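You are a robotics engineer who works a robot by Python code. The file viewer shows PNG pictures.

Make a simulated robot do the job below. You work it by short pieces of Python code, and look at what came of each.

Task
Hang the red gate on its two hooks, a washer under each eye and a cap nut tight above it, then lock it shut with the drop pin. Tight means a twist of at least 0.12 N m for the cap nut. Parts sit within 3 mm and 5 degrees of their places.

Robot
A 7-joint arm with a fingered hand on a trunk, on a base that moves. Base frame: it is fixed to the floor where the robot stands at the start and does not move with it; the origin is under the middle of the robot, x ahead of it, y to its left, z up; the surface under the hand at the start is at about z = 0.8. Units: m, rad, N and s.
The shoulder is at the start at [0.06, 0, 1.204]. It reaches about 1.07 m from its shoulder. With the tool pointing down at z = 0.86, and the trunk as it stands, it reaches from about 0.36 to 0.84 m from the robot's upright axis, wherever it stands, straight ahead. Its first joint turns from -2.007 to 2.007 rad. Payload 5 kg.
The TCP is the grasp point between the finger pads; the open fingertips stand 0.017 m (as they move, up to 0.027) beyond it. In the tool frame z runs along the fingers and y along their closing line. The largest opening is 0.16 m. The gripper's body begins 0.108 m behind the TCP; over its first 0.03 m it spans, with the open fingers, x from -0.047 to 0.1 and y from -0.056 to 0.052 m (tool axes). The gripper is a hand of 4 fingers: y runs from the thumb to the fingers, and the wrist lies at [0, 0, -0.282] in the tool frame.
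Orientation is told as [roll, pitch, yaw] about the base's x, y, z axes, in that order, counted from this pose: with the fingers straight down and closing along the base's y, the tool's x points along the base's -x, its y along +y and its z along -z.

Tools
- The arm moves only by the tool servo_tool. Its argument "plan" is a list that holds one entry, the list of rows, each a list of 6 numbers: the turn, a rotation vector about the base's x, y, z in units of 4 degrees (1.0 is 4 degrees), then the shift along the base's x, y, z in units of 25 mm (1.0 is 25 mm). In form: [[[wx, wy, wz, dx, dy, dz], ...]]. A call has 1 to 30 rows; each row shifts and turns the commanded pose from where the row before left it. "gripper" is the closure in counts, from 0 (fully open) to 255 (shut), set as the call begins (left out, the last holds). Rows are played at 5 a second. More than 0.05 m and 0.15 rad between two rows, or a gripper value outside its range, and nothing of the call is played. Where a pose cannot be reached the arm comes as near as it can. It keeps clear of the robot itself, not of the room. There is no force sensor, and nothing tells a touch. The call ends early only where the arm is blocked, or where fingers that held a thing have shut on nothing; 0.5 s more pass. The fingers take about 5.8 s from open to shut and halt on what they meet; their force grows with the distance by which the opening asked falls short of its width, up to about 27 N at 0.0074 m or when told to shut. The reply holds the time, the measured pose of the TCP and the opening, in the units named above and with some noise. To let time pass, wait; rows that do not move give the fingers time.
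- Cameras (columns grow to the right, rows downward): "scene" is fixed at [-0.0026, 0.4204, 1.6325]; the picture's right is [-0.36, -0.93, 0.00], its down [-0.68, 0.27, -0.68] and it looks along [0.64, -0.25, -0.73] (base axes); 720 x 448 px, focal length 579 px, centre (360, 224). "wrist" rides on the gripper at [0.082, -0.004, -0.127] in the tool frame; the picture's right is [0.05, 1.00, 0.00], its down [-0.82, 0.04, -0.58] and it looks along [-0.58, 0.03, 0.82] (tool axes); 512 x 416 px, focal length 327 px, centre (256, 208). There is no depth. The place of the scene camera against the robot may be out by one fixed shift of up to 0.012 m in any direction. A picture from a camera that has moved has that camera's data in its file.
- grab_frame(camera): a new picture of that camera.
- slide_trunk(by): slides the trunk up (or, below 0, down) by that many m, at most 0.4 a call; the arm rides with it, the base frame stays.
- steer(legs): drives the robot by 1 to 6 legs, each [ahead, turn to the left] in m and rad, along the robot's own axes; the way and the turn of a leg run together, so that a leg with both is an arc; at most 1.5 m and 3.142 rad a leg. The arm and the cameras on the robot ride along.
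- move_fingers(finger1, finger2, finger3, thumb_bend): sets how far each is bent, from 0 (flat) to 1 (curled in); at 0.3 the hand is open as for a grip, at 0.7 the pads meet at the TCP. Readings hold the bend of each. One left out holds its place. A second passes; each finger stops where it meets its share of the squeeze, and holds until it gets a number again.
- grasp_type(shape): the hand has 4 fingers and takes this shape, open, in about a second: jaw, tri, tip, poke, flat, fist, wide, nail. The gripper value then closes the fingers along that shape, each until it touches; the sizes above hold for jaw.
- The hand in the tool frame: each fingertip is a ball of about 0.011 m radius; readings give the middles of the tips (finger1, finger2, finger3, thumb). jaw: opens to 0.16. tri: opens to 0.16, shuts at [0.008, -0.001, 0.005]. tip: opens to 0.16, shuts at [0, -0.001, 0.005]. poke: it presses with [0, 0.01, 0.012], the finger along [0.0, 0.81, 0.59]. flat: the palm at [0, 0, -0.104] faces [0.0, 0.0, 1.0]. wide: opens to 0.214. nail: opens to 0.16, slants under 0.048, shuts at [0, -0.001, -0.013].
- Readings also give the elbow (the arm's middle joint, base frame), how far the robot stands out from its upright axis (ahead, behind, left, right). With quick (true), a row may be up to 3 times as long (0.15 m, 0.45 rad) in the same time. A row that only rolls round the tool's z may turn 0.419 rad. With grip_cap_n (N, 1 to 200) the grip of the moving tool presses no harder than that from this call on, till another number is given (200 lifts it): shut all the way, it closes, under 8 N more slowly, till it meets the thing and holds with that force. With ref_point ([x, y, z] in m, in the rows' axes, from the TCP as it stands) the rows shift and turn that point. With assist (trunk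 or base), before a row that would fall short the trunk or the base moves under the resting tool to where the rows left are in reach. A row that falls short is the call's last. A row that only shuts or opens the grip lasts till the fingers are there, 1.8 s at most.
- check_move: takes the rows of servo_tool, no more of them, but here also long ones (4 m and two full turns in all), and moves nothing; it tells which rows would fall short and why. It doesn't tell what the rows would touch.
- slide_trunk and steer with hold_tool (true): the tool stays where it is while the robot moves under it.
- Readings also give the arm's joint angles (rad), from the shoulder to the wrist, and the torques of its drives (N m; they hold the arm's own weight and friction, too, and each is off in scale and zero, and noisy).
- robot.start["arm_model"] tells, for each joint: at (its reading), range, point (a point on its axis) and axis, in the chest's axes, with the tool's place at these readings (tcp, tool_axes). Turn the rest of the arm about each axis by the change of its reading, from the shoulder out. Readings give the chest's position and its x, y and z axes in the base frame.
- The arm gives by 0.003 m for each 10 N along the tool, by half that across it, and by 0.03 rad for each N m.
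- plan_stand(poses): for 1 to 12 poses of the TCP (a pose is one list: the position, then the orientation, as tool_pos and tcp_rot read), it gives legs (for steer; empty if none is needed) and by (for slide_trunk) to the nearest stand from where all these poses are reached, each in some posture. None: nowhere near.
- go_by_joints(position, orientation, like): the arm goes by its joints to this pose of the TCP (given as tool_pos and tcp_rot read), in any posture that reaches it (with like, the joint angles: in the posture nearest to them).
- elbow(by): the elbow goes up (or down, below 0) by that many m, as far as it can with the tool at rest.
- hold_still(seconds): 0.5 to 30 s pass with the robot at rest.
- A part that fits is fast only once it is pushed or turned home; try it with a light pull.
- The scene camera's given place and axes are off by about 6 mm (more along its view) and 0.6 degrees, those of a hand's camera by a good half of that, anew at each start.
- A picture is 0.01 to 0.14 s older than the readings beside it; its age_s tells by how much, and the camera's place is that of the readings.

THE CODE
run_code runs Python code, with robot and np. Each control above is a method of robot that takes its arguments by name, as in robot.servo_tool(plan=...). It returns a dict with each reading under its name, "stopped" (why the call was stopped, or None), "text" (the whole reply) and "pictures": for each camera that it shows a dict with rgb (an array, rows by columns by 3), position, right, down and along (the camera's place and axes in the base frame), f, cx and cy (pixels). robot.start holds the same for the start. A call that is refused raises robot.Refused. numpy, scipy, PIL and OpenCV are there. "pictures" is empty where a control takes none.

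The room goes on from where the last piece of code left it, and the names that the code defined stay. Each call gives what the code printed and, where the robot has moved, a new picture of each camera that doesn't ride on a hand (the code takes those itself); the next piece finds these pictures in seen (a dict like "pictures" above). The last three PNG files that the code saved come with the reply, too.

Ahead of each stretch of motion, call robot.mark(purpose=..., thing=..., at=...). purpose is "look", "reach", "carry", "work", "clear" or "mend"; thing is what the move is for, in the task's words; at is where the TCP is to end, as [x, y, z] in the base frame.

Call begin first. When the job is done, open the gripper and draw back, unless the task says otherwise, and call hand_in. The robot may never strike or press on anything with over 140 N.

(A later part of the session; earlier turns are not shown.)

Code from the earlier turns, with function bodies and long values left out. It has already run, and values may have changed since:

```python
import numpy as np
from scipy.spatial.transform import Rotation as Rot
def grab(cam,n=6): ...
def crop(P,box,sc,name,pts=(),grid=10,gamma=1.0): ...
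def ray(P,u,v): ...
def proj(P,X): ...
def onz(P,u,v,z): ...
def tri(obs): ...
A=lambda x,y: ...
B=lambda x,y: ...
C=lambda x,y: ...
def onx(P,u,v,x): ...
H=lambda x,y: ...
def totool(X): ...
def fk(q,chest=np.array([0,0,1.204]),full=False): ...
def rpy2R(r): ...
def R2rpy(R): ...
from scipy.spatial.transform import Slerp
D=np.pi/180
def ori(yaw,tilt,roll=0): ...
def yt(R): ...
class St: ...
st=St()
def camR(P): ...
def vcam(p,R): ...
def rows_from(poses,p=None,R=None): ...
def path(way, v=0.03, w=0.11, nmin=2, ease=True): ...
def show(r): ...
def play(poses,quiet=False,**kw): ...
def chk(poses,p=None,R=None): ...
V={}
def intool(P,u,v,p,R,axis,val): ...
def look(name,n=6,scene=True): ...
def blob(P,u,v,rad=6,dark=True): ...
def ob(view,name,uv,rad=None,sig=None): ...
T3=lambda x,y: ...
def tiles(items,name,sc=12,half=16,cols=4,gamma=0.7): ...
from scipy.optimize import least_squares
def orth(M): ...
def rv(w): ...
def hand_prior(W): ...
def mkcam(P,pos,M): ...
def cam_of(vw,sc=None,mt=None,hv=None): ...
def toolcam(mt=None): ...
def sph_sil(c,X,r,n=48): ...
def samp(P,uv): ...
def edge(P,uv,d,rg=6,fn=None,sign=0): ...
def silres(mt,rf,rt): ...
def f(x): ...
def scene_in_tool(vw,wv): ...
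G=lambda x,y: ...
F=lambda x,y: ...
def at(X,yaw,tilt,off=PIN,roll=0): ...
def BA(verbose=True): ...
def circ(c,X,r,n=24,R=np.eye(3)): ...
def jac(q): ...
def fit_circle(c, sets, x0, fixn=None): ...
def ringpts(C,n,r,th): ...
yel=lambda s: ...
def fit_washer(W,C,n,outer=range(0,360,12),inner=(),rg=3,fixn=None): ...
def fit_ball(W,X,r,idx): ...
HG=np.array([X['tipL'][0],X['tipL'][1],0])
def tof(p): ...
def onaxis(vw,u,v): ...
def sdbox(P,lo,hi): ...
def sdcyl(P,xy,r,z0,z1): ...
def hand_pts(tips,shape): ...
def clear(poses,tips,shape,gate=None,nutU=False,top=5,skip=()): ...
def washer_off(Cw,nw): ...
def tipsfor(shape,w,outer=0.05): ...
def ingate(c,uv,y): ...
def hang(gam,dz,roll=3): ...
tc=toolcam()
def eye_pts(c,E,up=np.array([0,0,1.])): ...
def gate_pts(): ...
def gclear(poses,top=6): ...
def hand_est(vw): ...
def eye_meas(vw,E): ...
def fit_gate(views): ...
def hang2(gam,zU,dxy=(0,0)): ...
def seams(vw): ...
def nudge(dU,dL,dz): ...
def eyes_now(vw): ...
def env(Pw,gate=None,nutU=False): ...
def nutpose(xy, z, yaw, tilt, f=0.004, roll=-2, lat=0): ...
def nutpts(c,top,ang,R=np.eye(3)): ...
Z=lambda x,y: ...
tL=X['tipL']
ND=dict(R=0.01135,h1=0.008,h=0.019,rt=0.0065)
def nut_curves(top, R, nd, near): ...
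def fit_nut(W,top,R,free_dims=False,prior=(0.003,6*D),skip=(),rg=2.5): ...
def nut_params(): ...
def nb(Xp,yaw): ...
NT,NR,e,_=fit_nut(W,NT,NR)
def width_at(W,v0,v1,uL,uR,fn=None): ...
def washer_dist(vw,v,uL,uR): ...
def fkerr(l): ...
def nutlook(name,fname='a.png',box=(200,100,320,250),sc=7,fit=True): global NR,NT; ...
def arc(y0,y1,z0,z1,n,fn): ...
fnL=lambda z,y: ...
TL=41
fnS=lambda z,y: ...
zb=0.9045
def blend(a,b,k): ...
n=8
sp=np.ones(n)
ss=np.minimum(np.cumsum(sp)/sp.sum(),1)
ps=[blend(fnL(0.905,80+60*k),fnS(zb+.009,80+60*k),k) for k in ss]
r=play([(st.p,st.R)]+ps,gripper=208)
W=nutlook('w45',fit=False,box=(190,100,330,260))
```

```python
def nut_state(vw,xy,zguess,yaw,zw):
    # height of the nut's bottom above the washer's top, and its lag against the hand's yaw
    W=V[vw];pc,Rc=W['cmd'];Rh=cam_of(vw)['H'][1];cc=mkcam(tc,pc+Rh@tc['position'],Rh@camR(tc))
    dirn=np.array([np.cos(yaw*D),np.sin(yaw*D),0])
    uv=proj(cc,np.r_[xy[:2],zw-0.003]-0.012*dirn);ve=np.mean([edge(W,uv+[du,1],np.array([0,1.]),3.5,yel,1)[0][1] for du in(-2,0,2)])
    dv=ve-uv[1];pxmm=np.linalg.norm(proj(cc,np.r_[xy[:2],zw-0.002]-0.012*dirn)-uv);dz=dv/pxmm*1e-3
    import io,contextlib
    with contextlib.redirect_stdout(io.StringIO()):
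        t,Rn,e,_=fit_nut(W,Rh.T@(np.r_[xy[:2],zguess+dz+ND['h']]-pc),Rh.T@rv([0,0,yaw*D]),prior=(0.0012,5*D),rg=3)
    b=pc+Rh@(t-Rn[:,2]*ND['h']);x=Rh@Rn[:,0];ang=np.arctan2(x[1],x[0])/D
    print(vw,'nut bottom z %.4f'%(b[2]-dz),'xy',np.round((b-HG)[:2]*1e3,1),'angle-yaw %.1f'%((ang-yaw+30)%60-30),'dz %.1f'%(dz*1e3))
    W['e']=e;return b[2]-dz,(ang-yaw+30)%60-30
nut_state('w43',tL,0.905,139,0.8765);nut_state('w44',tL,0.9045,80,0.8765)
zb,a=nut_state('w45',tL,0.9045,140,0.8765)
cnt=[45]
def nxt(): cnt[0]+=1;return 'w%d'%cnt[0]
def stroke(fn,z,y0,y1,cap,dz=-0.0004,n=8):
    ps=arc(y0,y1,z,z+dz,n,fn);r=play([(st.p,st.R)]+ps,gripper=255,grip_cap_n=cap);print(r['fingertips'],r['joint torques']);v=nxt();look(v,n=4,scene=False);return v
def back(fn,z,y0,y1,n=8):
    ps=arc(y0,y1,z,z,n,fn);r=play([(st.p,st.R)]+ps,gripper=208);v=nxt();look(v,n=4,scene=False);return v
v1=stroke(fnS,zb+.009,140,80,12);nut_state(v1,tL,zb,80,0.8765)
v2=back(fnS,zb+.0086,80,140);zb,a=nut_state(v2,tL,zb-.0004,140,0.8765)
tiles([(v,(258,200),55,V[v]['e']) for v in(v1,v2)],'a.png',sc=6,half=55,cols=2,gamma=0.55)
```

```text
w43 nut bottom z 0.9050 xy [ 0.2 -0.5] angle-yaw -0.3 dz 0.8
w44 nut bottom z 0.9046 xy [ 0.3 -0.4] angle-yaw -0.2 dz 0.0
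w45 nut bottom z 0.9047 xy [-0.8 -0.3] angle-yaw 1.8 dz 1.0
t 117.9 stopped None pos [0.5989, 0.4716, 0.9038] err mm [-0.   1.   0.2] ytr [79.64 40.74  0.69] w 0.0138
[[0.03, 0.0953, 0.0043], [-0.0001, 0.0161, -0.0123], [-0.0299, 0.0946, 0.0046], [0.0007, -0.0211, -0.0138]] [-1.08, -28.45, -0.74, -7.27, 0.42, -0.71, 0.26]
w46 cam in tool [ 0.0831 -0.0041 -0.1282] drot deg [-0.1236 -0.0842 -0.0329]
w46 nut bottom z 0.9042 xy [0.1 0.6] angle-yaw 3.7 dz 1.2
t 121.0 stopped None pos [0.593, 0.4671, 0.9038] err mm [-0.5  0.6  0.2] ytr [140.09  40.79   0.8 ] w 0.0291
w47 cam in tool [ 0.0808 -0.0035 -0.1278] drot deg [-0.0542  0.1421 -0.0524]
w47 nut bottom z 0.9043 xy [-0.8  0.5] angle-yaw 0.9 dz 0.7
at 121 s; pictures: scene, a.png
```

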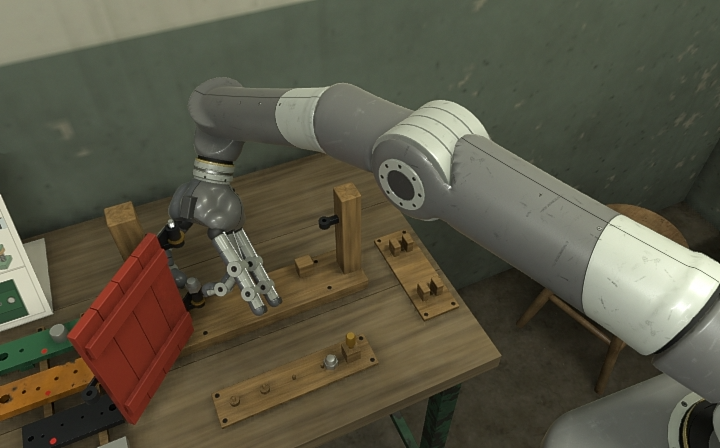

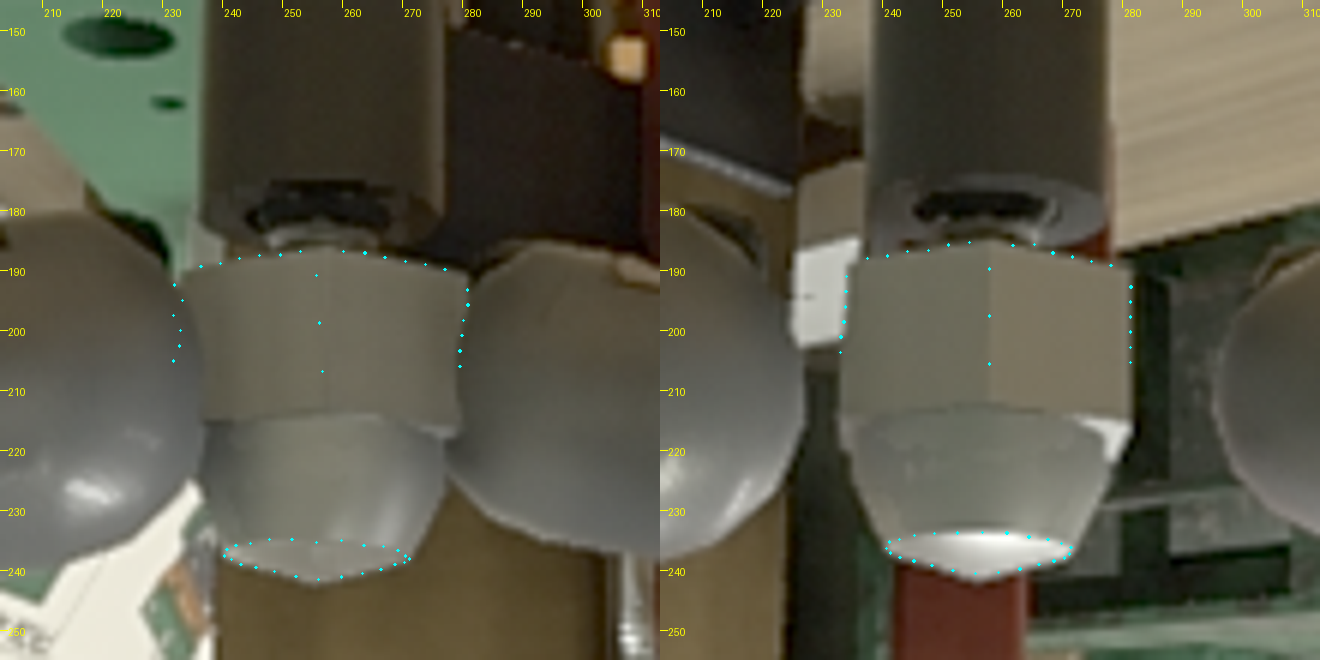

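```python
def cycles(fn,xy,zw,y0,y1,N,cap=12,h=.009,n=8,step=0.00037):
    global zb
    vs=[]
    for i in range(N):
        v1=stroke(fn,zb+h,y0,y1,cap,dz=-step,n=n);z1,a=nut_state(v1,xy,zb-step,y1,zw);vs.append(v1)
        if abs(a)>8 or st.last['stopped'] or np.abs(np.array(st.last['tool_pos'])-st.p).max()>0.0035: print('halt');break
        v2=back(fn,zb+h-step,y1,y0,n=n);z2,a=nut_state(v2,xy,zb-step,y0,zw);vs.append(v2)
        ok=z2<zb-0.3*step and abs(a)<8 and not st.last['stopped'];zb=z2
        if not ok: print('halt2');break
    tiles([(v,(258,205),48,V[v]['e']) for v in vs[-4:]],'a.png',sc=4,half=48,cols=4,gamma=0.55)
cycles(fnS,tL,0.8765,140,80,5)
```

```text
t 124.0 stopped None pos [0.5987, 0.4709, 0.9038] err mm [-0.2  0.3  0.6] ytr [79.53 40.97  1.26] w 0.0139
[[0.0299, 0.095, 0.0041], [-0.0004, 0.0163, -0.0122], [-0.0298, 0.095, 0.0055], [-0.0007, -0.0228, -0.0137]] [-0.66, -27.96, -1.11, -6.97, 0.25, -0.33, 0.18]
w48 cam in tool [ 0.0811 -0.0037 -0.128 ] drot deg [-0.0014  0.1031  0.0093]
w48 nut bottom z 0.9040 xy [0.  0.6] angle-yaw 2.6 dz 0.9
t 127.1 stopped None pos [0.5929, 0.4671, 0.9044] err mm [-0.6  0.6  1.2] ytr [139.46  40.74   1.09] w 0.0295
w49 cam in tool [ 0.0826 -0.0038 -0.1273] drot deg [-0.0828  0.1322 -0.1896]
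w49 nut bottom z 0.9043 xy [-0.5  0.3] angle-yaw 1.5 dz 0.5
halt2
at 127 s; pictures: scene, a.png
```

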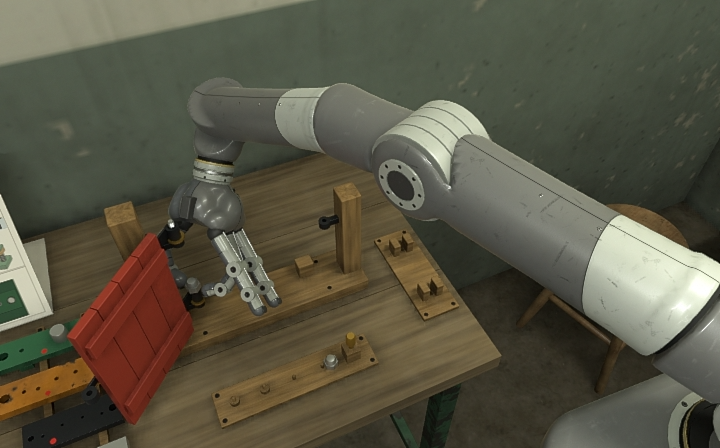

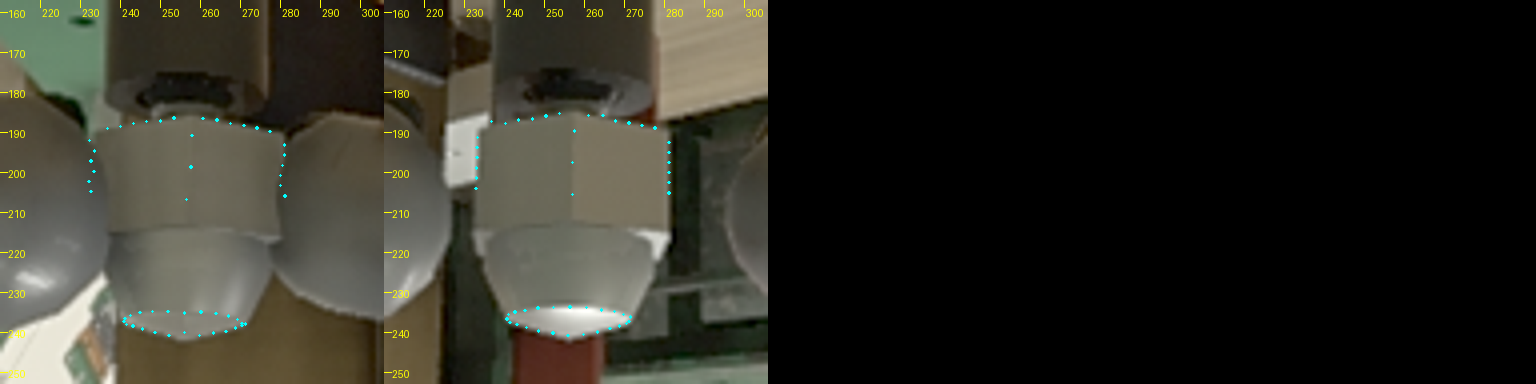

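```python
def shift(va,vb,box,g0=(0,0)):
    x0,y0,x1,y1=box;yy,xx=np.mgrid[y0:y1,x0:x1];uv=np.c_[xx.ravel()+.5,yy.ravel()+.5]
    from scipy.ndimage import gaussian_filter
    Aa={'rgb':gaussian_filter(V[va]['rgb'],(1,1,0))};Bb={'rgb':gaussian_filter(V[vb]['rgb'],(1,1,0))};a=samp(Aa,uv).ravel()
    s=least_squares(lambda x:samp(Bb,uv+x[:2]).ravel()*x[2]-a,[g0[0]+.1,g0[1]+.1,1],loss='soft_l1',f_scale=4);return s.x[:2]
WB=(228,110,290,140);NBX=(236,195,280,243)
def adv(va,vb):
    a=shift(va,vb,WB);b=shift(va,vb,NBX);return a,b,'nut rel washer mm %.2f'%(b[1]/2.48-a[1]/2.12)
for vb in('w47','w49'): print(vb,adv('w45',vb))
print(adv('w46','w48'))
tiles([(v,(258,185),30,[]) for v in('w45','w47','w49')],'a.png',sc=9,half=30,cols=3,gamma=0.5)
```

```text
w47 (array([-1.1641, -0.1678]), array([-1.258 , -1.0663]), 'nut rel washer mm -0.35')
w49 (array([-1.7123,  0.1753]), array([-1.326 , -0.9895]), 'nut rel washer mm -0.48')
(array([-0.0018,  0.2394]), array([ 0.1849, -0.2336]), 'nut rel washer mm -0.21')
at 127 s; pictures: a.png
```

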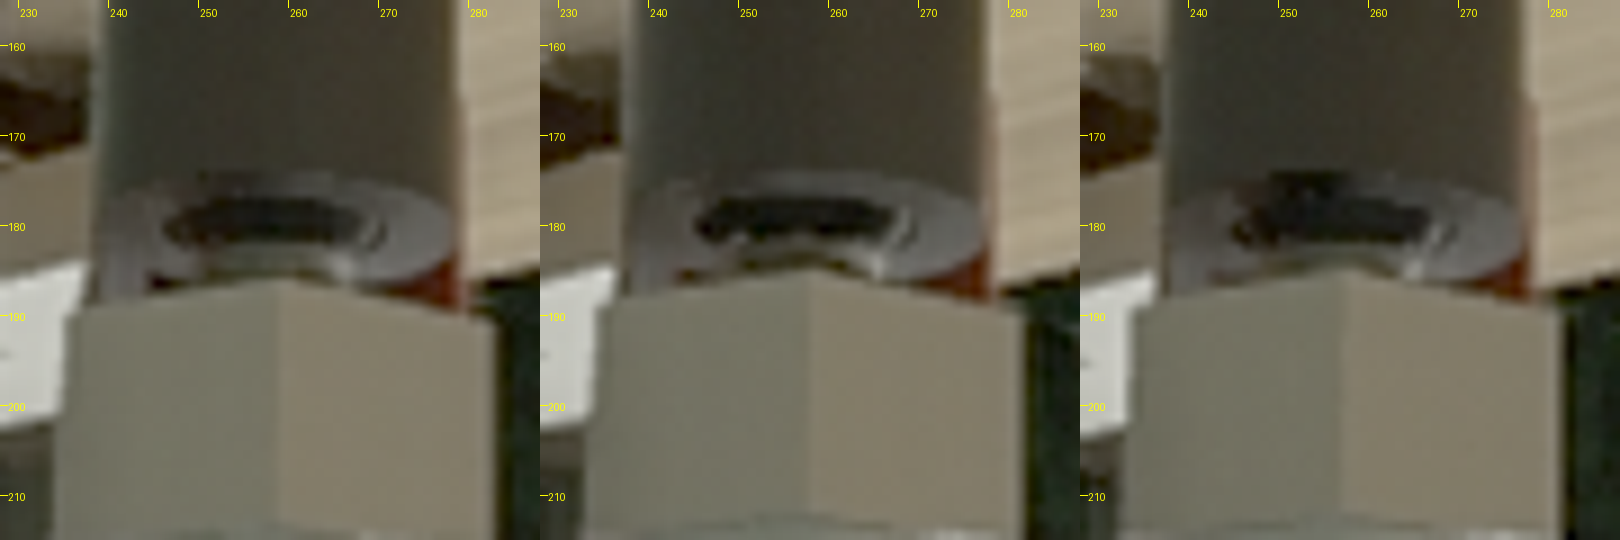

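```python
def cycles(fn,xy,zw,y0,y1,N,ref,zref,cap=12,h=.009,n=8,step=0.00024):
    global zb
    vs=[]
    import io,contextlib
    for i in range(N):
        with contextlib.redirect_stdout(io.StringIO()):
            v1=stroke(fn,zb+h,y0,y1,cap,dz=-step,n=n);z1,a=nut_state(v1,xy,zb-step,y1,zw)
        vs.append(v1);L=st.last;print(v1,'t',L['t'],'z %.4f lag %.1f'%(z1,a),'w',L['grip_width'],'yaw %.1f'%yt(rpy2R(L['tcp_rot']))[0],L['joint torques'],L['fingertips'][1],L['fingertips'][3])
        if abs(a)>7 or L['stopped'] or np.abs(np.array(L['tool_pos'])-st.p).max()>0.0035 or L['grip_width']>0.0152: print('halt');break
        with contextlib.redirect_stdout(io.StringIO()):
            v2=back(fn,zb+h-step,y1,y0,n=n);z2,a=nut_state(v2,xy,zb-step,y0,zw)
        vs.append(v2);g=(zref-zb+step)*1e3*2.1
        sa=shift(ref,v2,WB,(0,g));sb=shift(ref,v2,NBX);z3=zref+(sb[1]/2.48-sa[1]/2.12)*1e-3
        print('   ',v2,'z %.4f / %.5f lag %.1f'%(z2,z3,a))
        ok=abs(a)<7 and not st.last['stopped'] and abs(z3-zb+step)<0.0004;zb=z3
        if not ok: print('halt2');break
    tiles([(v,(258,205),48,[]) for v in vs[-4:]],'a.png',sc=4,half=48,cols=4,gamma=0.55)
zb=0.9042
cycles(fnS,tL,0.8765,140,80,4,'w45',0.9047)
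```

```text
w50 t 130.1 z 0.9039 lag 1.3 w 0.0134 yaw 79.6 [-1.67, -28.74, 0.18, -7.18, 0.39, -0.77, 0.25] [0.0, 0.0146, -0.012] [0.0003, -0.0222, -0.0138]
    w51 z 0.9037 / 0.90375 lag 1.5
w52 t 136.1 z 0.9036 lag 2.2 w 0.0138 yaw 79.8 [-0.66, -28.85, -0.96, -8.11, 0.49, -0.43, 0.23] [0.0005, 0.0159, -0.0117] [0.0004, -0.0227, -0.0141]
    w53 z 0.9035 / 0.90359 lag 1.8
w54 t 142.2 z 0.9031 lag 2.7 w 0.0142 yaw 79.6 [-0.89, -29.49, -1.05, -7.06, 0.27, -0.52, 0.26] [0.0003, 0.0153, -0.0119] [-0.0007, -0.0226, -0.0143]
    w55 z 0.9035 / 0.90360 lag 1.8
w56 t 148.3 z 0.9032 lag 2.4 w 0.0135 yaw 79.7 [-0.78, -27.94, -0.22, -7.49, 0.37, -0.39, 0.22] [-0.0003, 0.0162, -0.0114] [0.0001, -0.0223, -0.0138]
    w57 z 0.9034 / 0.90345 lag 1.6
at 151 s; pictures: scene, a.png
```

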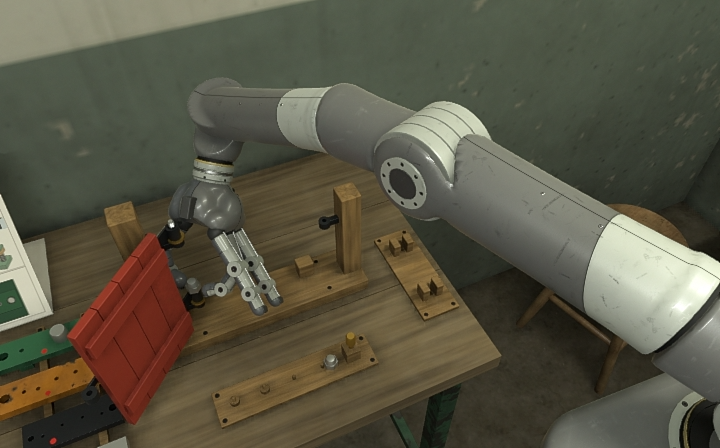

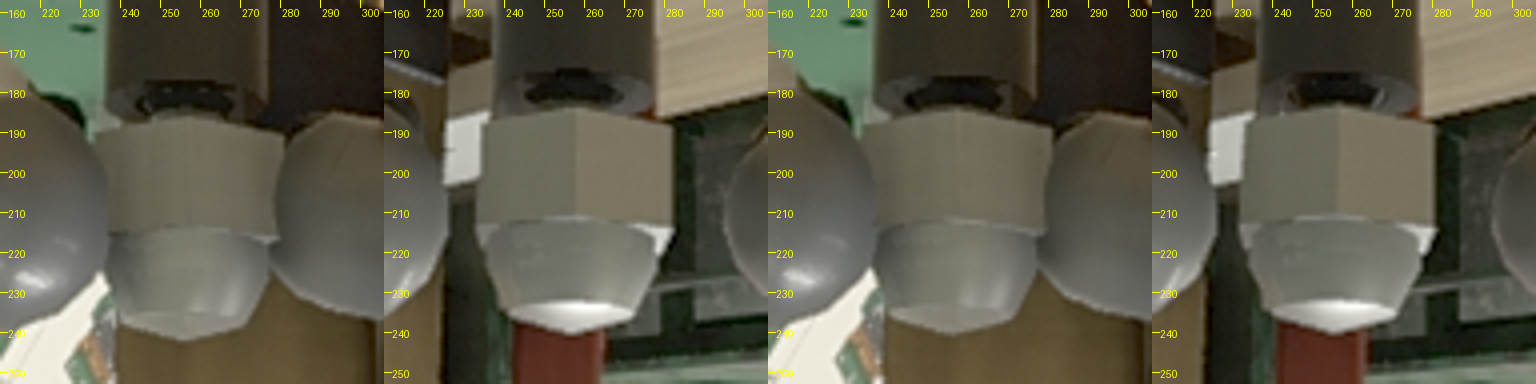

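```python
cycles(fnS,tL,0.8765,140,80,7,'w45',0.9047,step=0.000208)
```

```text
w58 t 154.4 z 0.9034 lag 2.2 w 0.0139 yaw 79.8 [-0.74, -28.46, 0.03, -8.3, 0.62, -0.49, 0.23] [0.0004, 0.0156, -0.0125] [0.0004, -0.0226, -0.0138]
    w59 z 0.9028 / 0.90290 lag 1.9
w60 t 161.2 z 0.9027 lag 2.0 w 0.0145 yaw 80.4 [-3.07, -29.42, 1.51, -8.53, 0.63, -0.92, 0.27] [-0.0003, 0.0159, -0.0113] [-0.0001, -0.0222, -0.0139]
    w61 z 0.9027 / 0.90282 lag 2.6
w62 t 167.3 z 0.9025 lag 2.7 w 0.0142 yaw 79.6 [-1.66, -28.62, 0.47, -7.48, 0.5, -0.69, 0.26] [0.0001, 0.0161, -0.0121] [-0.0007, -0.0223, -0.0138]
    w63 z 0.9022 / 0.90239 lag 1.7
w64 t 173.7 z 0.9024 lag 1.6 w 0.014 yaw 80.0 [-0.56, -31.06, 0.39, -10.67, 0.83, -0.34, 0.28] [0.0002, 0.0166, -0.0113] [0.0006, -0.022, -0.0141]
    w65 z 0.9017 / 0.90197 lag 2.6
w66 t 179.9 z 0.9018 lag 1.7 w 0.0147 yaw 79.8 [-0.18, -32.14, 1.26, -11.3, 1.19, -0.19, 0.23] [0.0001, 0.0157, -0.0115] [0.0002, -0.0229, -0.0153]
    w67 z 0.9015 / 0.90193 lag 2.9
w68 t 185.9 z 0.9009 lag 1.8 w 0.0136 yaw 79.6 [-0.5, -30.56, 0.7, -8.74, 0.7, -0.4, 0.23] [0.0007, 0.0155, -0.0121] [-0.0008, -0.0225, -0.0136]
    w69 z 0.9018 / 0.90207 lag 2.4
w70 t 192.7 z 0.9018 lag 2.6 w 0.0147 yaw 79.7 [-2.1, -29.64, 2.04, -8.62, 0.72, -0.8, 0.23] [0.0002, 0.016, -0.0122] [-0.0007, -0.0216, -0.0154]
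    w71 z 0.9012 / 0.90191 lag 2.7
at 196 s; pictures: scene, a.png
```

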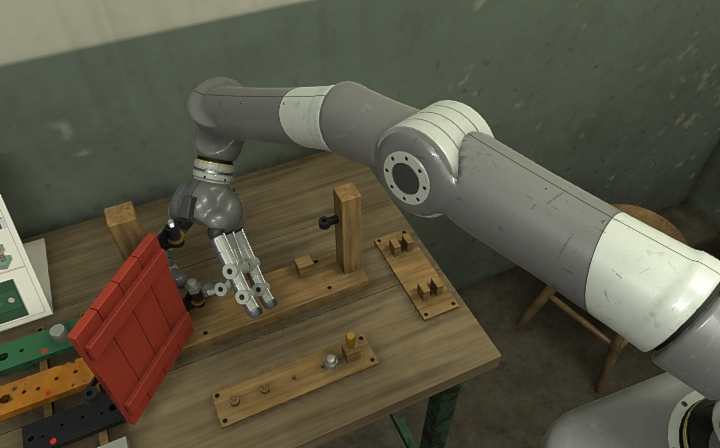

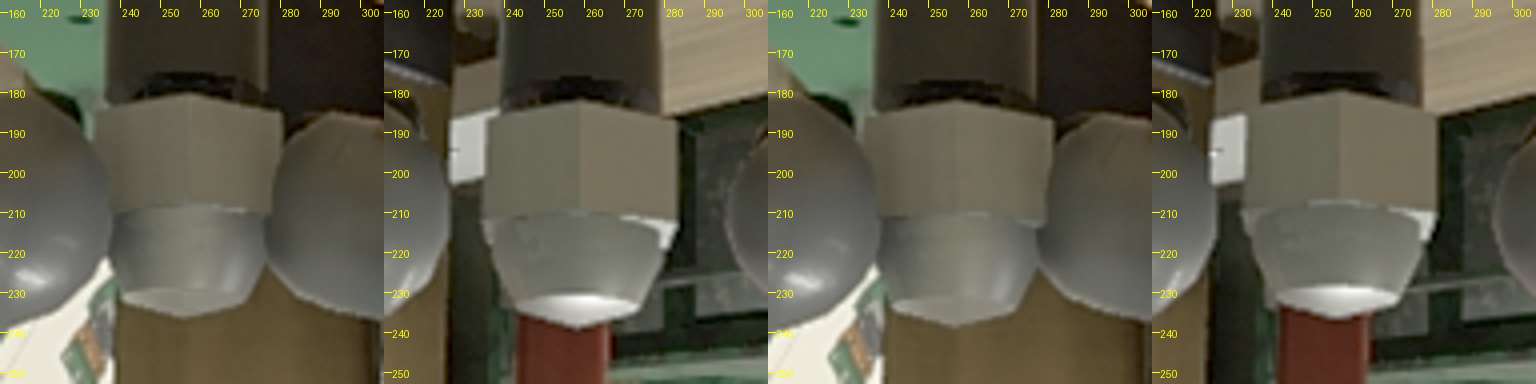

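```python
for l in st.log[-28:]:
    print(l[2]['t'],np.round(l[0],4),np.round((l[2]['tool_pos']-l[0])*1e3,1),fkerr(l),np.round(yt(rpy2R(l[2]['tcp_rot'])),1),l[2]['chest position'],l[2]['joint angles'])
print(st.log[-2][2]['text'])
```

```text
111.6 [0.5977 0.4672 0.9147] [-0.9  0.1  1.6] [-1.3  2.1  1.8] [79.9 35.1  1.4] [-0.0002, 0.0009, 1.2043] [-0.681, 0.874, -0.197, 1.592, -1.698, -0.735, -0.096]
114.9 [0.5935 0.4665 0.9037] [-0.3  1.1 -0. ] [-0.2  1.1  0.4] [140.   40.9   0.7] [-0.0001, 0.0012, 1.2043] [-0.483, 1.375, -0.016, 0.614, -1.909, -1.822, 0.007]
117.9 [0.5989 0.4706 0.9036] [-0.   1.   0.2] [-0.7  1.7  0.5] [79.6 40.7  0.7] [-0.0001, 0.001, 1.2036] [-0.569, 0.895, -0.07, 1.632, -1.545, -0.681, -0.346]
121.0 [0.5935 0.4665 0.9036] [-0.5  0.6  0.2] [-0.8  0.4  0.4] [140.1  40.8   0.8] [-0.0005, 0.0008, 1.2036] [-0.478, 1.372, 0.003, 0.618, -1.934, -1.815, 0.009]
124.0 [0.5989 0.4706 0.9032] [-0.2  0.3  0.6] [-0.   1.1 -0.1] [79.5 41.   1.3] [-0.0003, 0.0013, 1.2035] [-0.567, 0.899, -0.072, 1.627, -1.548, -0.689, -0.337]
127.1 [0.5935 0.4665 0.9032] [-0.6  0.6  1.2] [-1.5  1.1  0.6] [139.5  40.7   1.1] [-0.0005, 0.0008, 1.2036] [-0.48, 1.372, 0.002, 0.618, -1.934, -1.815, 0.016]
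130.1 [0.5989 0.4706 0.9032] [-0.3  0.8  0.3] [-0.7  2.   0.6] [79.6 40.9  1. ] [-0.0002, 0.0012, 1.204] [-0.545, 0.897, -0.04, 1.63, -1.566, -0.667, -0.349]
133.1 [0.5935 0.4665 0.9032] [-1.5 -0.7  0.1] [-0.6  0.8  0.3] [139.7  40.9   1.4] [-0.0, 0.001, 1.204] [-0.471, 1.386, 0.028, 0.593, -1.951, -1.831, 0.031]
136.1 [0.5989 0.4706 0.9027] [-0.5  0.8 -1. ] [-0.4  1.4 -0.1] [79.8 40.7  1.2] [-0.0003, 0.0011, 1.204] [-0.552, 0.901, -0.051, 1.623, -1.574, -0.677, -0.333]
139.2 [0.5935 0.4665 0.9027] [-0.   1.1  0.6] [0.3 0.3 0.1] [140.1  40.6   0.8] [-0.0004, 0.0008, 1.204] [-0.473, 1.379, 0.019, 0.607, -1.951, -1.815, 0.014]
142.2 [0.5989 0.4706 0.9026] [-1.2  0.7  0.2] [1.6 1.  0.7] [79.6 40.7  1.1] [0.0014, 0.0018, 1.2046] [-0.534, 0.897, -0.026, 1.628, -1.593, -0.653, -0.337]
145.3 [0.5935 0.4665 0.9026] [-0.7  0.4  0.7] [0.2 0.5 0.3] [139.8  40.7   1.3] [0.0013, 0.0001, 1.2034] [-0.469, 1.384, 0.04, 0.597, -1.967, -1.824, 0.031]
148.3 [0.5989 0.4706 0.9026] [-0.1  0.2  0.7] [ 1.7  0.3 -0.4] [79.7 40.9  0.8] [0.0013, 0.0004, 1.203] [-0.52, 0.897, -0.007, 1.63, -1.597, -0.641, -0.351]
151.4 [0.5935 0.4665 0.9026] [-1.   0.  -0.1] [-0.3  0.2 -0.4] [139.9  40.7   1.1] [0.0011, 0.0001, 1.203] [-0.466, 1.381, 0.049, 0.604, -1.979, -1.817, 0.026]
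154.4 [0.5989 0.4706 0.9025] [-0.   1.1 -0.1] [1.7 1.5 0.2] [79.8 41.   1.4] [0.0014, 0.0004, 1.2033] [-0.511, 0.902, 0.002, 1.621, -1.611, -0.651, -0.339]
158.1 [0.5935 0.4665 0.9025] [0.7 1.2 3.3] [1.5 0.3 0.3] [139.7  40.7   0.9] [0.0014, 0.0002, 1.2033] [-0.463, 1.377, 0.052, 0.611, -1.984, -1.806, 0.023]
161.2 [0.5989 0.4706 0.9019] [-0.  -0.   1.9] [0.1 0.4 1.9] [80.4 41.   0.7] [0.0008, -0.001, 1.2033] [-0.503, 0.897, 0.016, 1.628, -1.618, -0.635, -0.353]
164.3 [0.5935 0.4665 0.9019] [0.1 1.2 0.7] [ 1.1 -1.2  1.3] [139.8  40.9   1.1] [0.0007, -0.0011, 1.2033] [-0.459, 1.379, 0.063, 0.607, -1.993, -1.808, 0.024]
167.3 [0.5989 0.4706 0.9018] [0.3 1.3 1.2] [-0.6 -0.5  0.8] [79.6 40.9  1.1] [-0.0009, -0.0001, 1.2027] [-0.494, 0.897, 0.026, 1.628, -1.634, -0.625, -0.339]
170.3 [0.5935 0.4665 0.9018] [-1.  -1.   0.9] [-1.2 -0.8  1.3] [139.9  40.6   1.1] [-0.001, -0.0001, 1.2028] [-0.457, 1.377, 0.072, 0.609, -2.005, -1.808, 0.026]
173.7 [0.5989 0.4706 0.9014] [0.6 0.1 0.2] [0.3 0.2 2.8] [80.  41.1  1. ] [0.0004, -0.0002, 1.2049] [-0.476, 0.901, 0.049, 1.625, -1.651, -0.618, -0.344]
176.9 [0.5935 0.4665 0.9014] [ 0.4 -1.3  1.9] [ 0.9 -1.   3.7] [139.8  40.9   0.9] [0.0003, -0.0004, 1.2049] [-0.45, 1.375, 0.087, 0.616, -2.019, -1.796, 0.019]
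179.9 [0.5989 0.4706 0.901 ] [-0.1 -0.2  2.9] [-0.  -1.   3.5] [79.8 40.9  0.9] [0.0002, -0.0003, 1.2049] [-0.473, 0.897, 0.054, 1.632, -1.651, -0.606, -0.349]
183.0 [0.5935 0.4665 0.901 ] [ 0.2 -0.9  1.9] [ 0.4 -1.8  2.7] [139.9  40.9   1.3] [0.0003, -0.0004, 1.2049] [-0.45, 1.386, 0.093, 0.597, -2.023, -1.813, 0.035]
185.9 [0.5989 0.4706 0.9009] [ 0.3 -0.2  2.7] [-0.1  0.4  2.2] [79.6 41.   1.1] [-0.0, 0.0016, 1.2048] [-0.461, 0.901, 0.068, 1.628, -1.67, -0.602, -0.339]
189.7 [0.5935 0.4665 0.9009] [0.3 1.3 3. ] [-0.5  1.4  1.6] [139.6  40.9   1.2] [0.0004, 0.0014, 1.2049] [-0.449, 1.389, 0.103, 0.595, -2.032, -1.81, 0.038]
192.7 [0.5989 0.4706 0.9011] [-1.   1.4  1.4] [-0.7  0.3  2.1] [79.7 41.1  1.3] [0.0001, -0.0003, 1.2049] [-0.449, 0.904, 0.087, 1.625, -1.689, -0.592, -0.333]
195.8 [0.5935 0.4665 0.9011] [0.6 0.9 3.7] [-0.3 -0.7  3.2] [139.9  40.8   1.1] [0.0001, -0.0, 1.2049] [-0.445, 1.382, 0.113, 0.604, -2.047, -1.803, 0.035]
t: 192.7
tool_pos: [0.5979, 0.472, 0.9025]
tcp_rot: [0.023, -0.717, 1.391]
grip_width: 0.0147
shape: nail
bend: [0.27, 0.72, 0.27, 0.55]
fingertips: [[0.0295, 0.0945, 0.0046], [0.0002, 0.016, -0.0122], [-0.0297, 0.0949, 0.0043], [-0.0007, -0.0216, -0.0154]]
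joint angles: [-0.449, 0.904, 0.087, 1.625, -1.689, -0.592, -0.333]
joint torques: [-2.1, -29.64, 2.04, -8.62, 0.72, -0.8, 0.23]
elbow: [0.3515, 0.1474, 1.4105]
joints allow a turn about the tool's z of: [3.316, -3.316]
trunk travel left (down, up): [-0.813, 0.177]
robot x, y, heading: [0.0012, -0.0016, 0.005]
stands out: [0.684, 0.302, 0.528, 0.345]
chest position: [0.0001, -0.0003, 1.2049]
chest axes: [[1.0, 0.0, -0.0002], [0.0, 1.0, -0.0001], [0.0002, 0.0001, 1.0]]
at 196 s; pictures: none, as the robot has not moved
```

```python
st.p=st.p+[0,-0.0006,0.002]
zb=0.9018
ps=arc(140,80,zb+.009,zb+.0088,8,fnS)
r=play([fnS(zb+.009,140)]*3+ps[:4],gripper=255,grip_cap_n=12);print(r['fingertips'],r['joint torques'])
v0=nxt();look(v0,n=4,scene=False);nut_state(v0,tL,zb,110,0.8765)
tiles([(v0,(258,205),48,[])],'a.png',sc=6,half=48,cols=1,gamma=0.55)
```

```text
t 198.2 stopped None pos [0.5962, 0.4715, 0.901] err mm [0.5 2.2 0.1] ytr [110.01  41.08   1.09] w 0.0147
[[0.0301, 0.1034, 0.0027], [-0.0003, 0.0161, -0.0117], [-0.0297, 0.101, 0.0018], [-0.0002, -0.0218, -0.014]] [-0.8, -32.7, 1.31, -9.94, 1.0, -0.71, 0.25]
w72 cam in tool [ 0.0829 -0.0035 -0.1284] drot deg [-0.1185  0.069  -0.1469]
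w72 nut bottom z 0.9020 xy [-0.7 -0.1] angle-yaw 3.7 dz 0.7
at 198 s; pictures: scene, a.png
```

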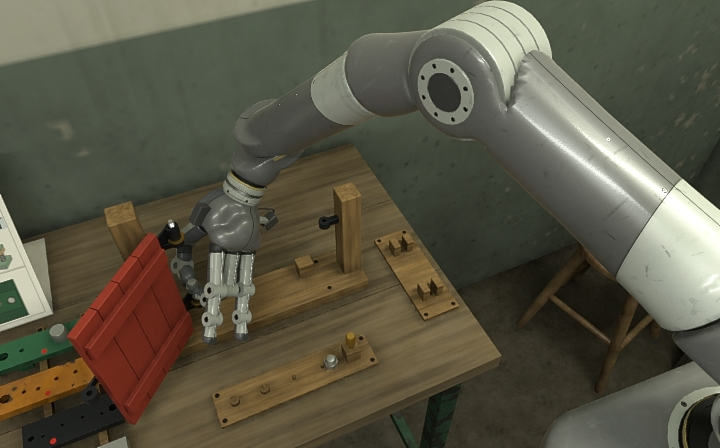

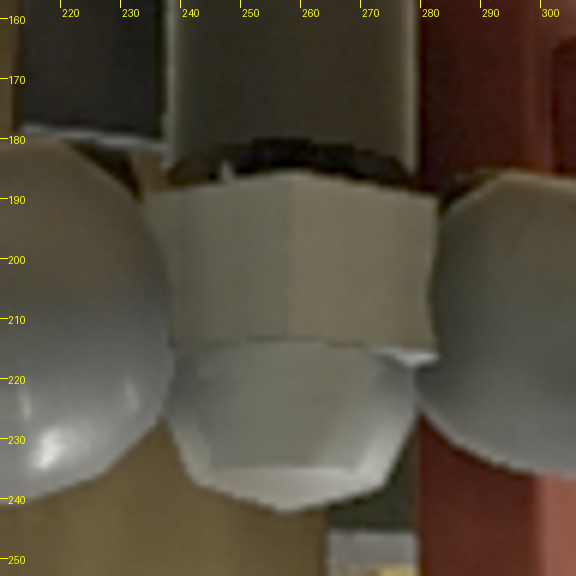

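```python
r=play(ps[4:]);v=nxt();look(v,n=4,scene=False);z1,a=nut_state(v,tL,zb,80,0.8765)
if abs(a)<7:
    zb=0.9017;vref=back(fnS,zb+.009,80,140);z2,a=nut_state(vref,tL,zb,140,0.8765);print(adv('w45',vref))
    cycles(fnS,tL,0.8765,140,80,4,vref,zb,step=0.000208)
```

```text
t 199.6 stopped None pos [0.5996, 0.4712, 0.9012] err mm [0.7 0.6 0.4] ytr [79.58 40.79  1.2 ] w 0.0141
w73 cam in tool [ 0.0825 -0.0034 -0.128 ] drot deg [-0.1182  0.0558 -0.1177]
w73 nut bottom z 0.9015 xy [-0.3  0.7] angle-yaw 1.6 dz 0.9
t 202.7 stopped None pos [0.5935, 0.4667, 0.9017] err mm [-0.   0.2  0.8] ytr [139.86  40.79   1.26] w 0.0296
w74 cam in tool [ 0.0807 -0.0034 -0.1276] drot deg [ 0.0069  0.0631 -0.0836]
w74 nut bottom z 0.9017 xy [-0.7  0.5] angle-yaw 3.6 dz 0.7
(array([-2.0383,  5.5841]), array([-1.5707, -1.0807]), 'nut rel washer mm -3.07')
w75 t 205.8 z 0.9012 lag 4.1 w 0.0143 yaw 79.7 [-1.6, -31.53, 1.65, -10.33, 0.94, -0.48, 0.28] [0.0, 0.0161, -0.0121] [-0.0002, -0.0223, -0.0138]
    w76 z 0.9012 / 0.90142 lag 3.4
w77 t 212.6 z 0.9010 lag 3.3 w 0.0143 yaw 79.4 [-1.84, -30.0, 3.06, -8.67, 0.74, -0.91, 0.22] [-0.0003, 0.0164, -0.012] [0.0001, -0.0215, -0.0148]
    w78 z 0.9015 / 0.90161 lag 2.4
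w79 t 218.7 z 0.9012 lag 3.9 w 0.0136 yaw 79.5 [-1.13, -28.22, 1.66, -6.48, 0.23, -0.6, 0.23] [0.0001, 0.0157, -0.0121] [-0.0004, -0.0219, -0.013]
    w80 z 0.9012 / 0.90129 lag 1.9
w81 t 224.9 z 0.9008 lag 2.3 w 0.0143 yaw 79.6 [-0.56, -28.59, 1.51, -6.68, 0.35, -0.67, 0.23] [-0.001, 0.0156, -0.0121] [0.0007, -0.0224, -0.0137]
    w82 z 0.9004 / 0.90070 lag 2.4
at 228 s; pictures: scene, a.png
```

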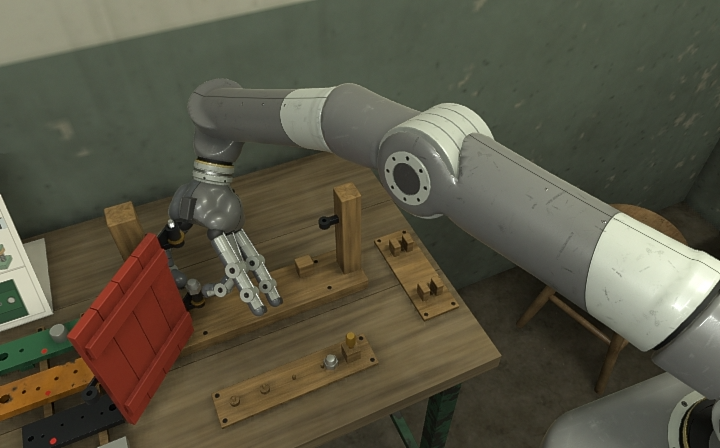

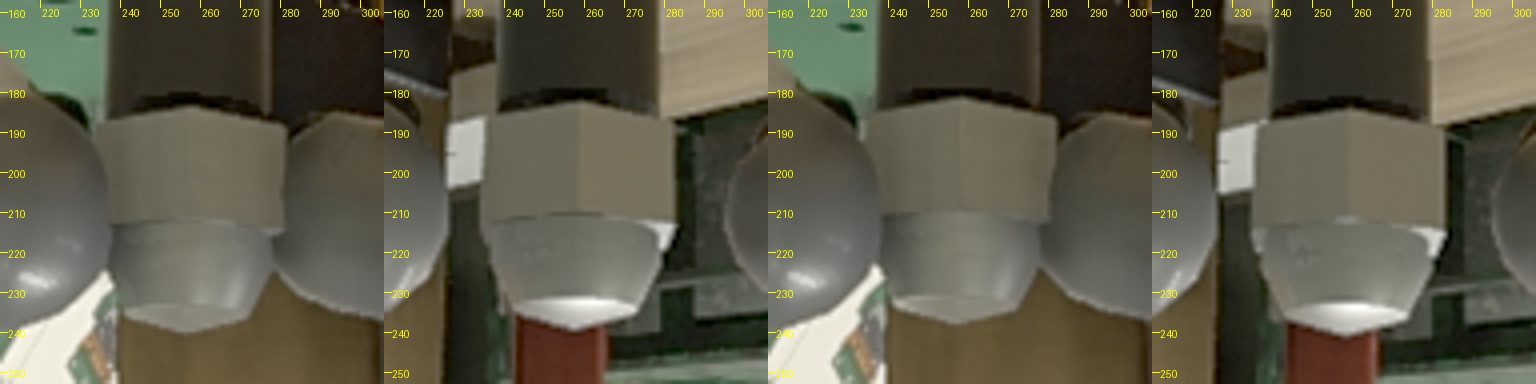

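```python
cycles(fnS,tL,0.8765,140,80,4,vref,0.9017,step=0.000208)
```

```text
w83 t 230.9 z 0.9005 lag 2.9 w 0.0142 yaw 79.7 [-2.56, -30.0, 3.32, -8.73, 0.67, -0.98, 0.27] [0.0001, 0.016, -0.012] [-0.0004, -0.0217, -0.0145]
    w84 z 0.9004 / 0.90056 lag 3.0
w85 t 237.1 z 0.9005 lag 2.0 w 0.0146 yaw 79.6 [-1.82, -30.22, 3.15, -9.24, 0.76, -0.68, 0.29] [0.0001, 0.016, -0.0118] [-0.0004, -0.0218, -0.0143]
    w86 z 0.8992 / 0.90025 lag 2.1
w87 t 243.2 z 0.8998 lag 3.7 w 0.0146 yaw 79.5 [-1.73, -27.81, 2.88, -7.09, 0.38, -0.73, 0.18] [-0.0001, 0.0157, -0.012] [0.0002, -0.0219, -0.0143]
    w88 z 0.8999 / 0.90027 lag 2.7
w89 t 249.3 z 0.9000 lag 3.6 w 0.0147 yaw 79.5 [-1.57, -29.91, 2.64, -7.88, 0.56, -0.77, 0.26] [-0.0001, 0.016, -0.0114] [-0.0002, -0.0218, -0.0139]
    w90 z 0.9000 / 0.90028 lag 2.7
at 252 s; pictures: scene, a.png
```

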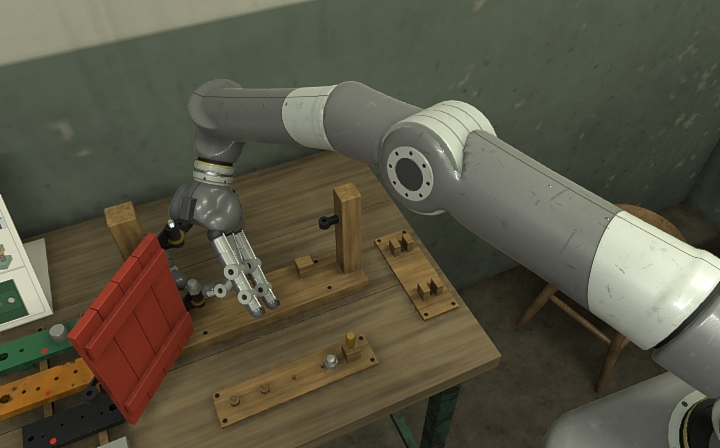

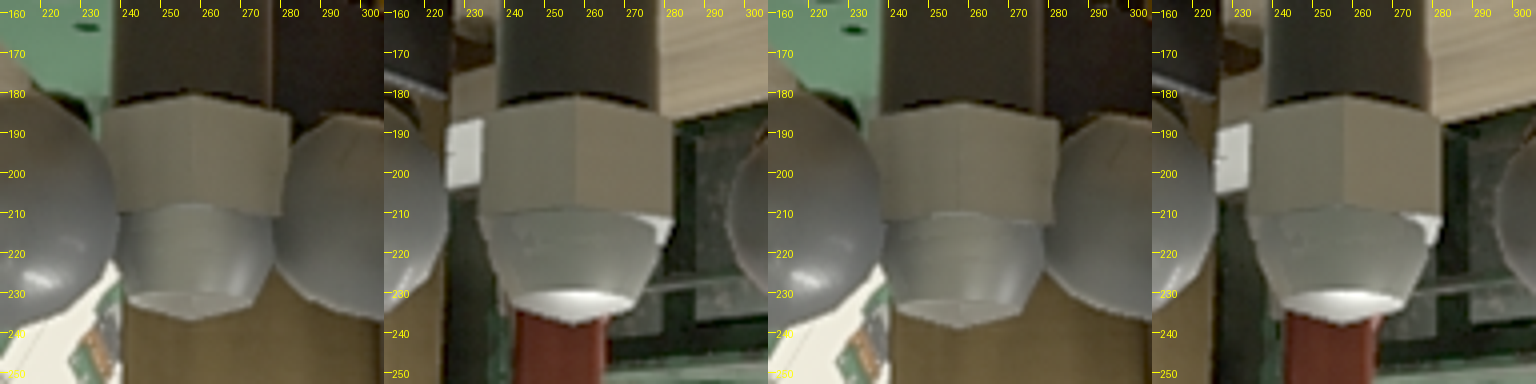

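```python
import io,contextlib
print([np.round((l[2]['tool_pos']-l[0])*1e3,1) for l in st.log[-4:]],[fkerr(l) for l in st.log[-4:]])
st.p=st.p+[0,0,0.0015]
def quiet(f,*a,**k):
    with contextlib.redirect_stdout(io.StringIO()): return f(*a,**k)
def probe(xy,yaw,zw):
    v=nxt();quiet(look,v,n=4,scene=False);z,a=quiet(nut_state,v,xy,zb,yaw,zw);L=st.last
    print(v,'t',L['t'],'z %.4f lag %.1f'%(z,a),'w',L['grip_width'],'ytr',np.round(yt(rpy2R(L['tcp_rot'])),1),L['joint torques'],L['fingertips'][1],L['fingertips'][3],L['bend'],L['stopped'])
    return v,z,a
def cyc2(fn,xy,zw,y0,y1,N,cap=200,h=.009,n=8,parts=2,step=0.000208,lim=6):
    global zb
    vs=[]
    try:
        for i in range(N):
            ps=arc(y0,y1,zb+h,zb+h-step,n,fn);m=n//parts
            for k in range(parts):
                seg=ps[k*m:(k+1)*m]
                play(([(st.p,st.R)] if k==0 else [])+seg,quiet=True,gripper=255,grip_cap_n=cap)
                v,z,a=probe(xy,yt(st.R)[0],zw);vs.append(v)
                if abs(a)>lim or st.last['stopped']: return
            zb-=step
            play([(st.p,st.R)]+arc(y1,y0,zb+h,zb+h,n,fn),quiet=True,gripper=208);v,z,a=probe(xy,y0,zw);vs.append(v)
            if abs(a)>lim or st.last['stopped']: return
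    finally: tiles([(v,(258,205),48,[]) for v in vs[-8:]],'a.png',sc=4,half=48,cols=4,gamma=0.55)
zb=0.9001
play([fnS(zb+.009,140)])
cyc2(fnS,tL,0.8765,140,80,1)
```

```text
[array([2. , 1.7, 2.3]), array([0.7, 1.1, 1.4]), array([1. , 1.3, 1.1]), array([-1.1,  0.9,  2. ])] [array([0.8, 0.6, 3.5]), array([ 0.5, -0.1,  1.3]), array([1.1, 0.1, 0.4]), array([ 0.6, -0. ,  1.8])]
t 252.9 stopped None pos [0.5933, 0.4676, 0.899] err mm [-0.2  1.1 -0.3] ytr [139.97  40.85   1.15] w 0.0292
w91 t 255.1 z 0.9002 lag 1.8 w 0.0129 ytr [109.4  40.9   1.3] [-0.34, -34.97, 2.79, -10.29, 1.29, -0.43, 0.23] [-0.0005, 0.0157, -0.012] [0.0001, -0.0206, -0.0144] [0.17, 0.73, 0.26, 0.56] None
w92 t 256.3 z 0.9000 lag 7.6 w 0.0124 ytr [79.8 41.1  0.9] [-2.39, -30.7, 4.44, -8.75, 0.86, -0.88, 0.39] [-0.0005, 0.0157, -0.012] [0.0001, -0.0206, -0.0144] [0.17, 0.73, 0.26, 0.56] None
at 256 s; pictures: scene, a.png
```

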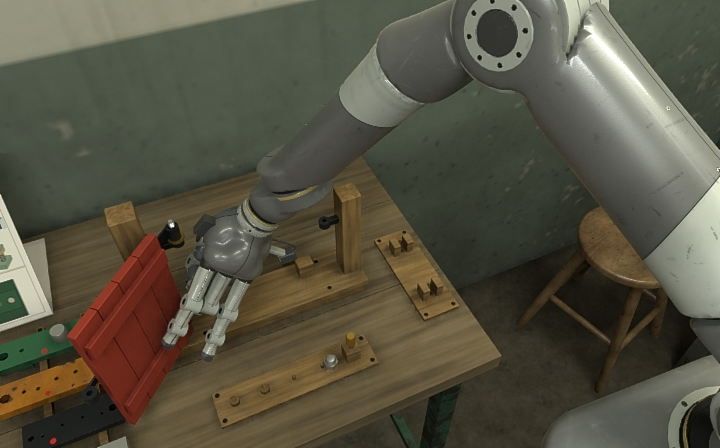

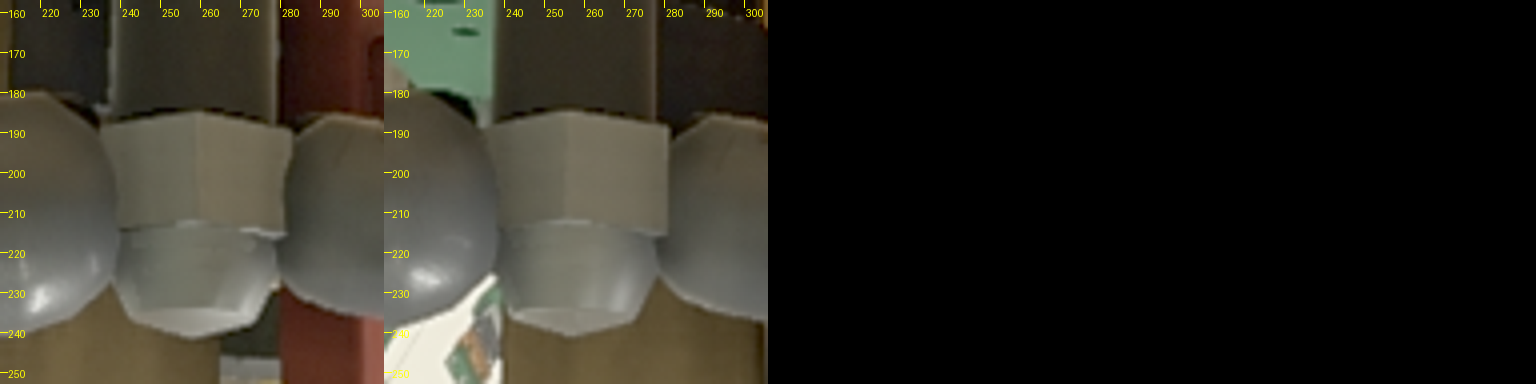

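```python
zb=0.9000
play([(st.p,st.R)]+arc(80,142,zb+.009,zb+.009,9,fnS),quiet=True,gripper=208);vs=[probe(tL,142,0.8765)[0]]
play([(st.p,st.R)]+arc(142,130,zb+.009,zb+.009,3,fnS),quiet=True,gripper=255,grip_cap_n=200);vs+=[probe(tL,130,0.8765)[0]]
tiles([(v,(258,205),48,V[v]['e']) for v in vs],'a.png',sc=6,half=48,cols=2,gamma=0.55)
```

```text
w93 t 259.7 z 0.8999 lag 5.5 w 0.0285 ytr [141.8  41.    1. ] [-1.36, -36.93, 2.2, -11.45, 1.37, 0.13, 0.24] [-0.0004, 0.0248, -0.011] [-0.0003, -0.0282, -0.0141] [0.01, 0.68, 0.03, 0.53] None
w94 t 261.4 z 0.9004 lag 11.5 w 0.0143 ytr [130.5  41.    0.7] [-1.44, -34.97, 2.61, -10.64, 1.33, -0.42, 0.46] [0.0002, 0.0158, -0.0128] [0.0, -0.0214, -0.013] [0.21, 0.73, 0.15, 0.56] None
at 261 s; pictures: scene, a.png
```

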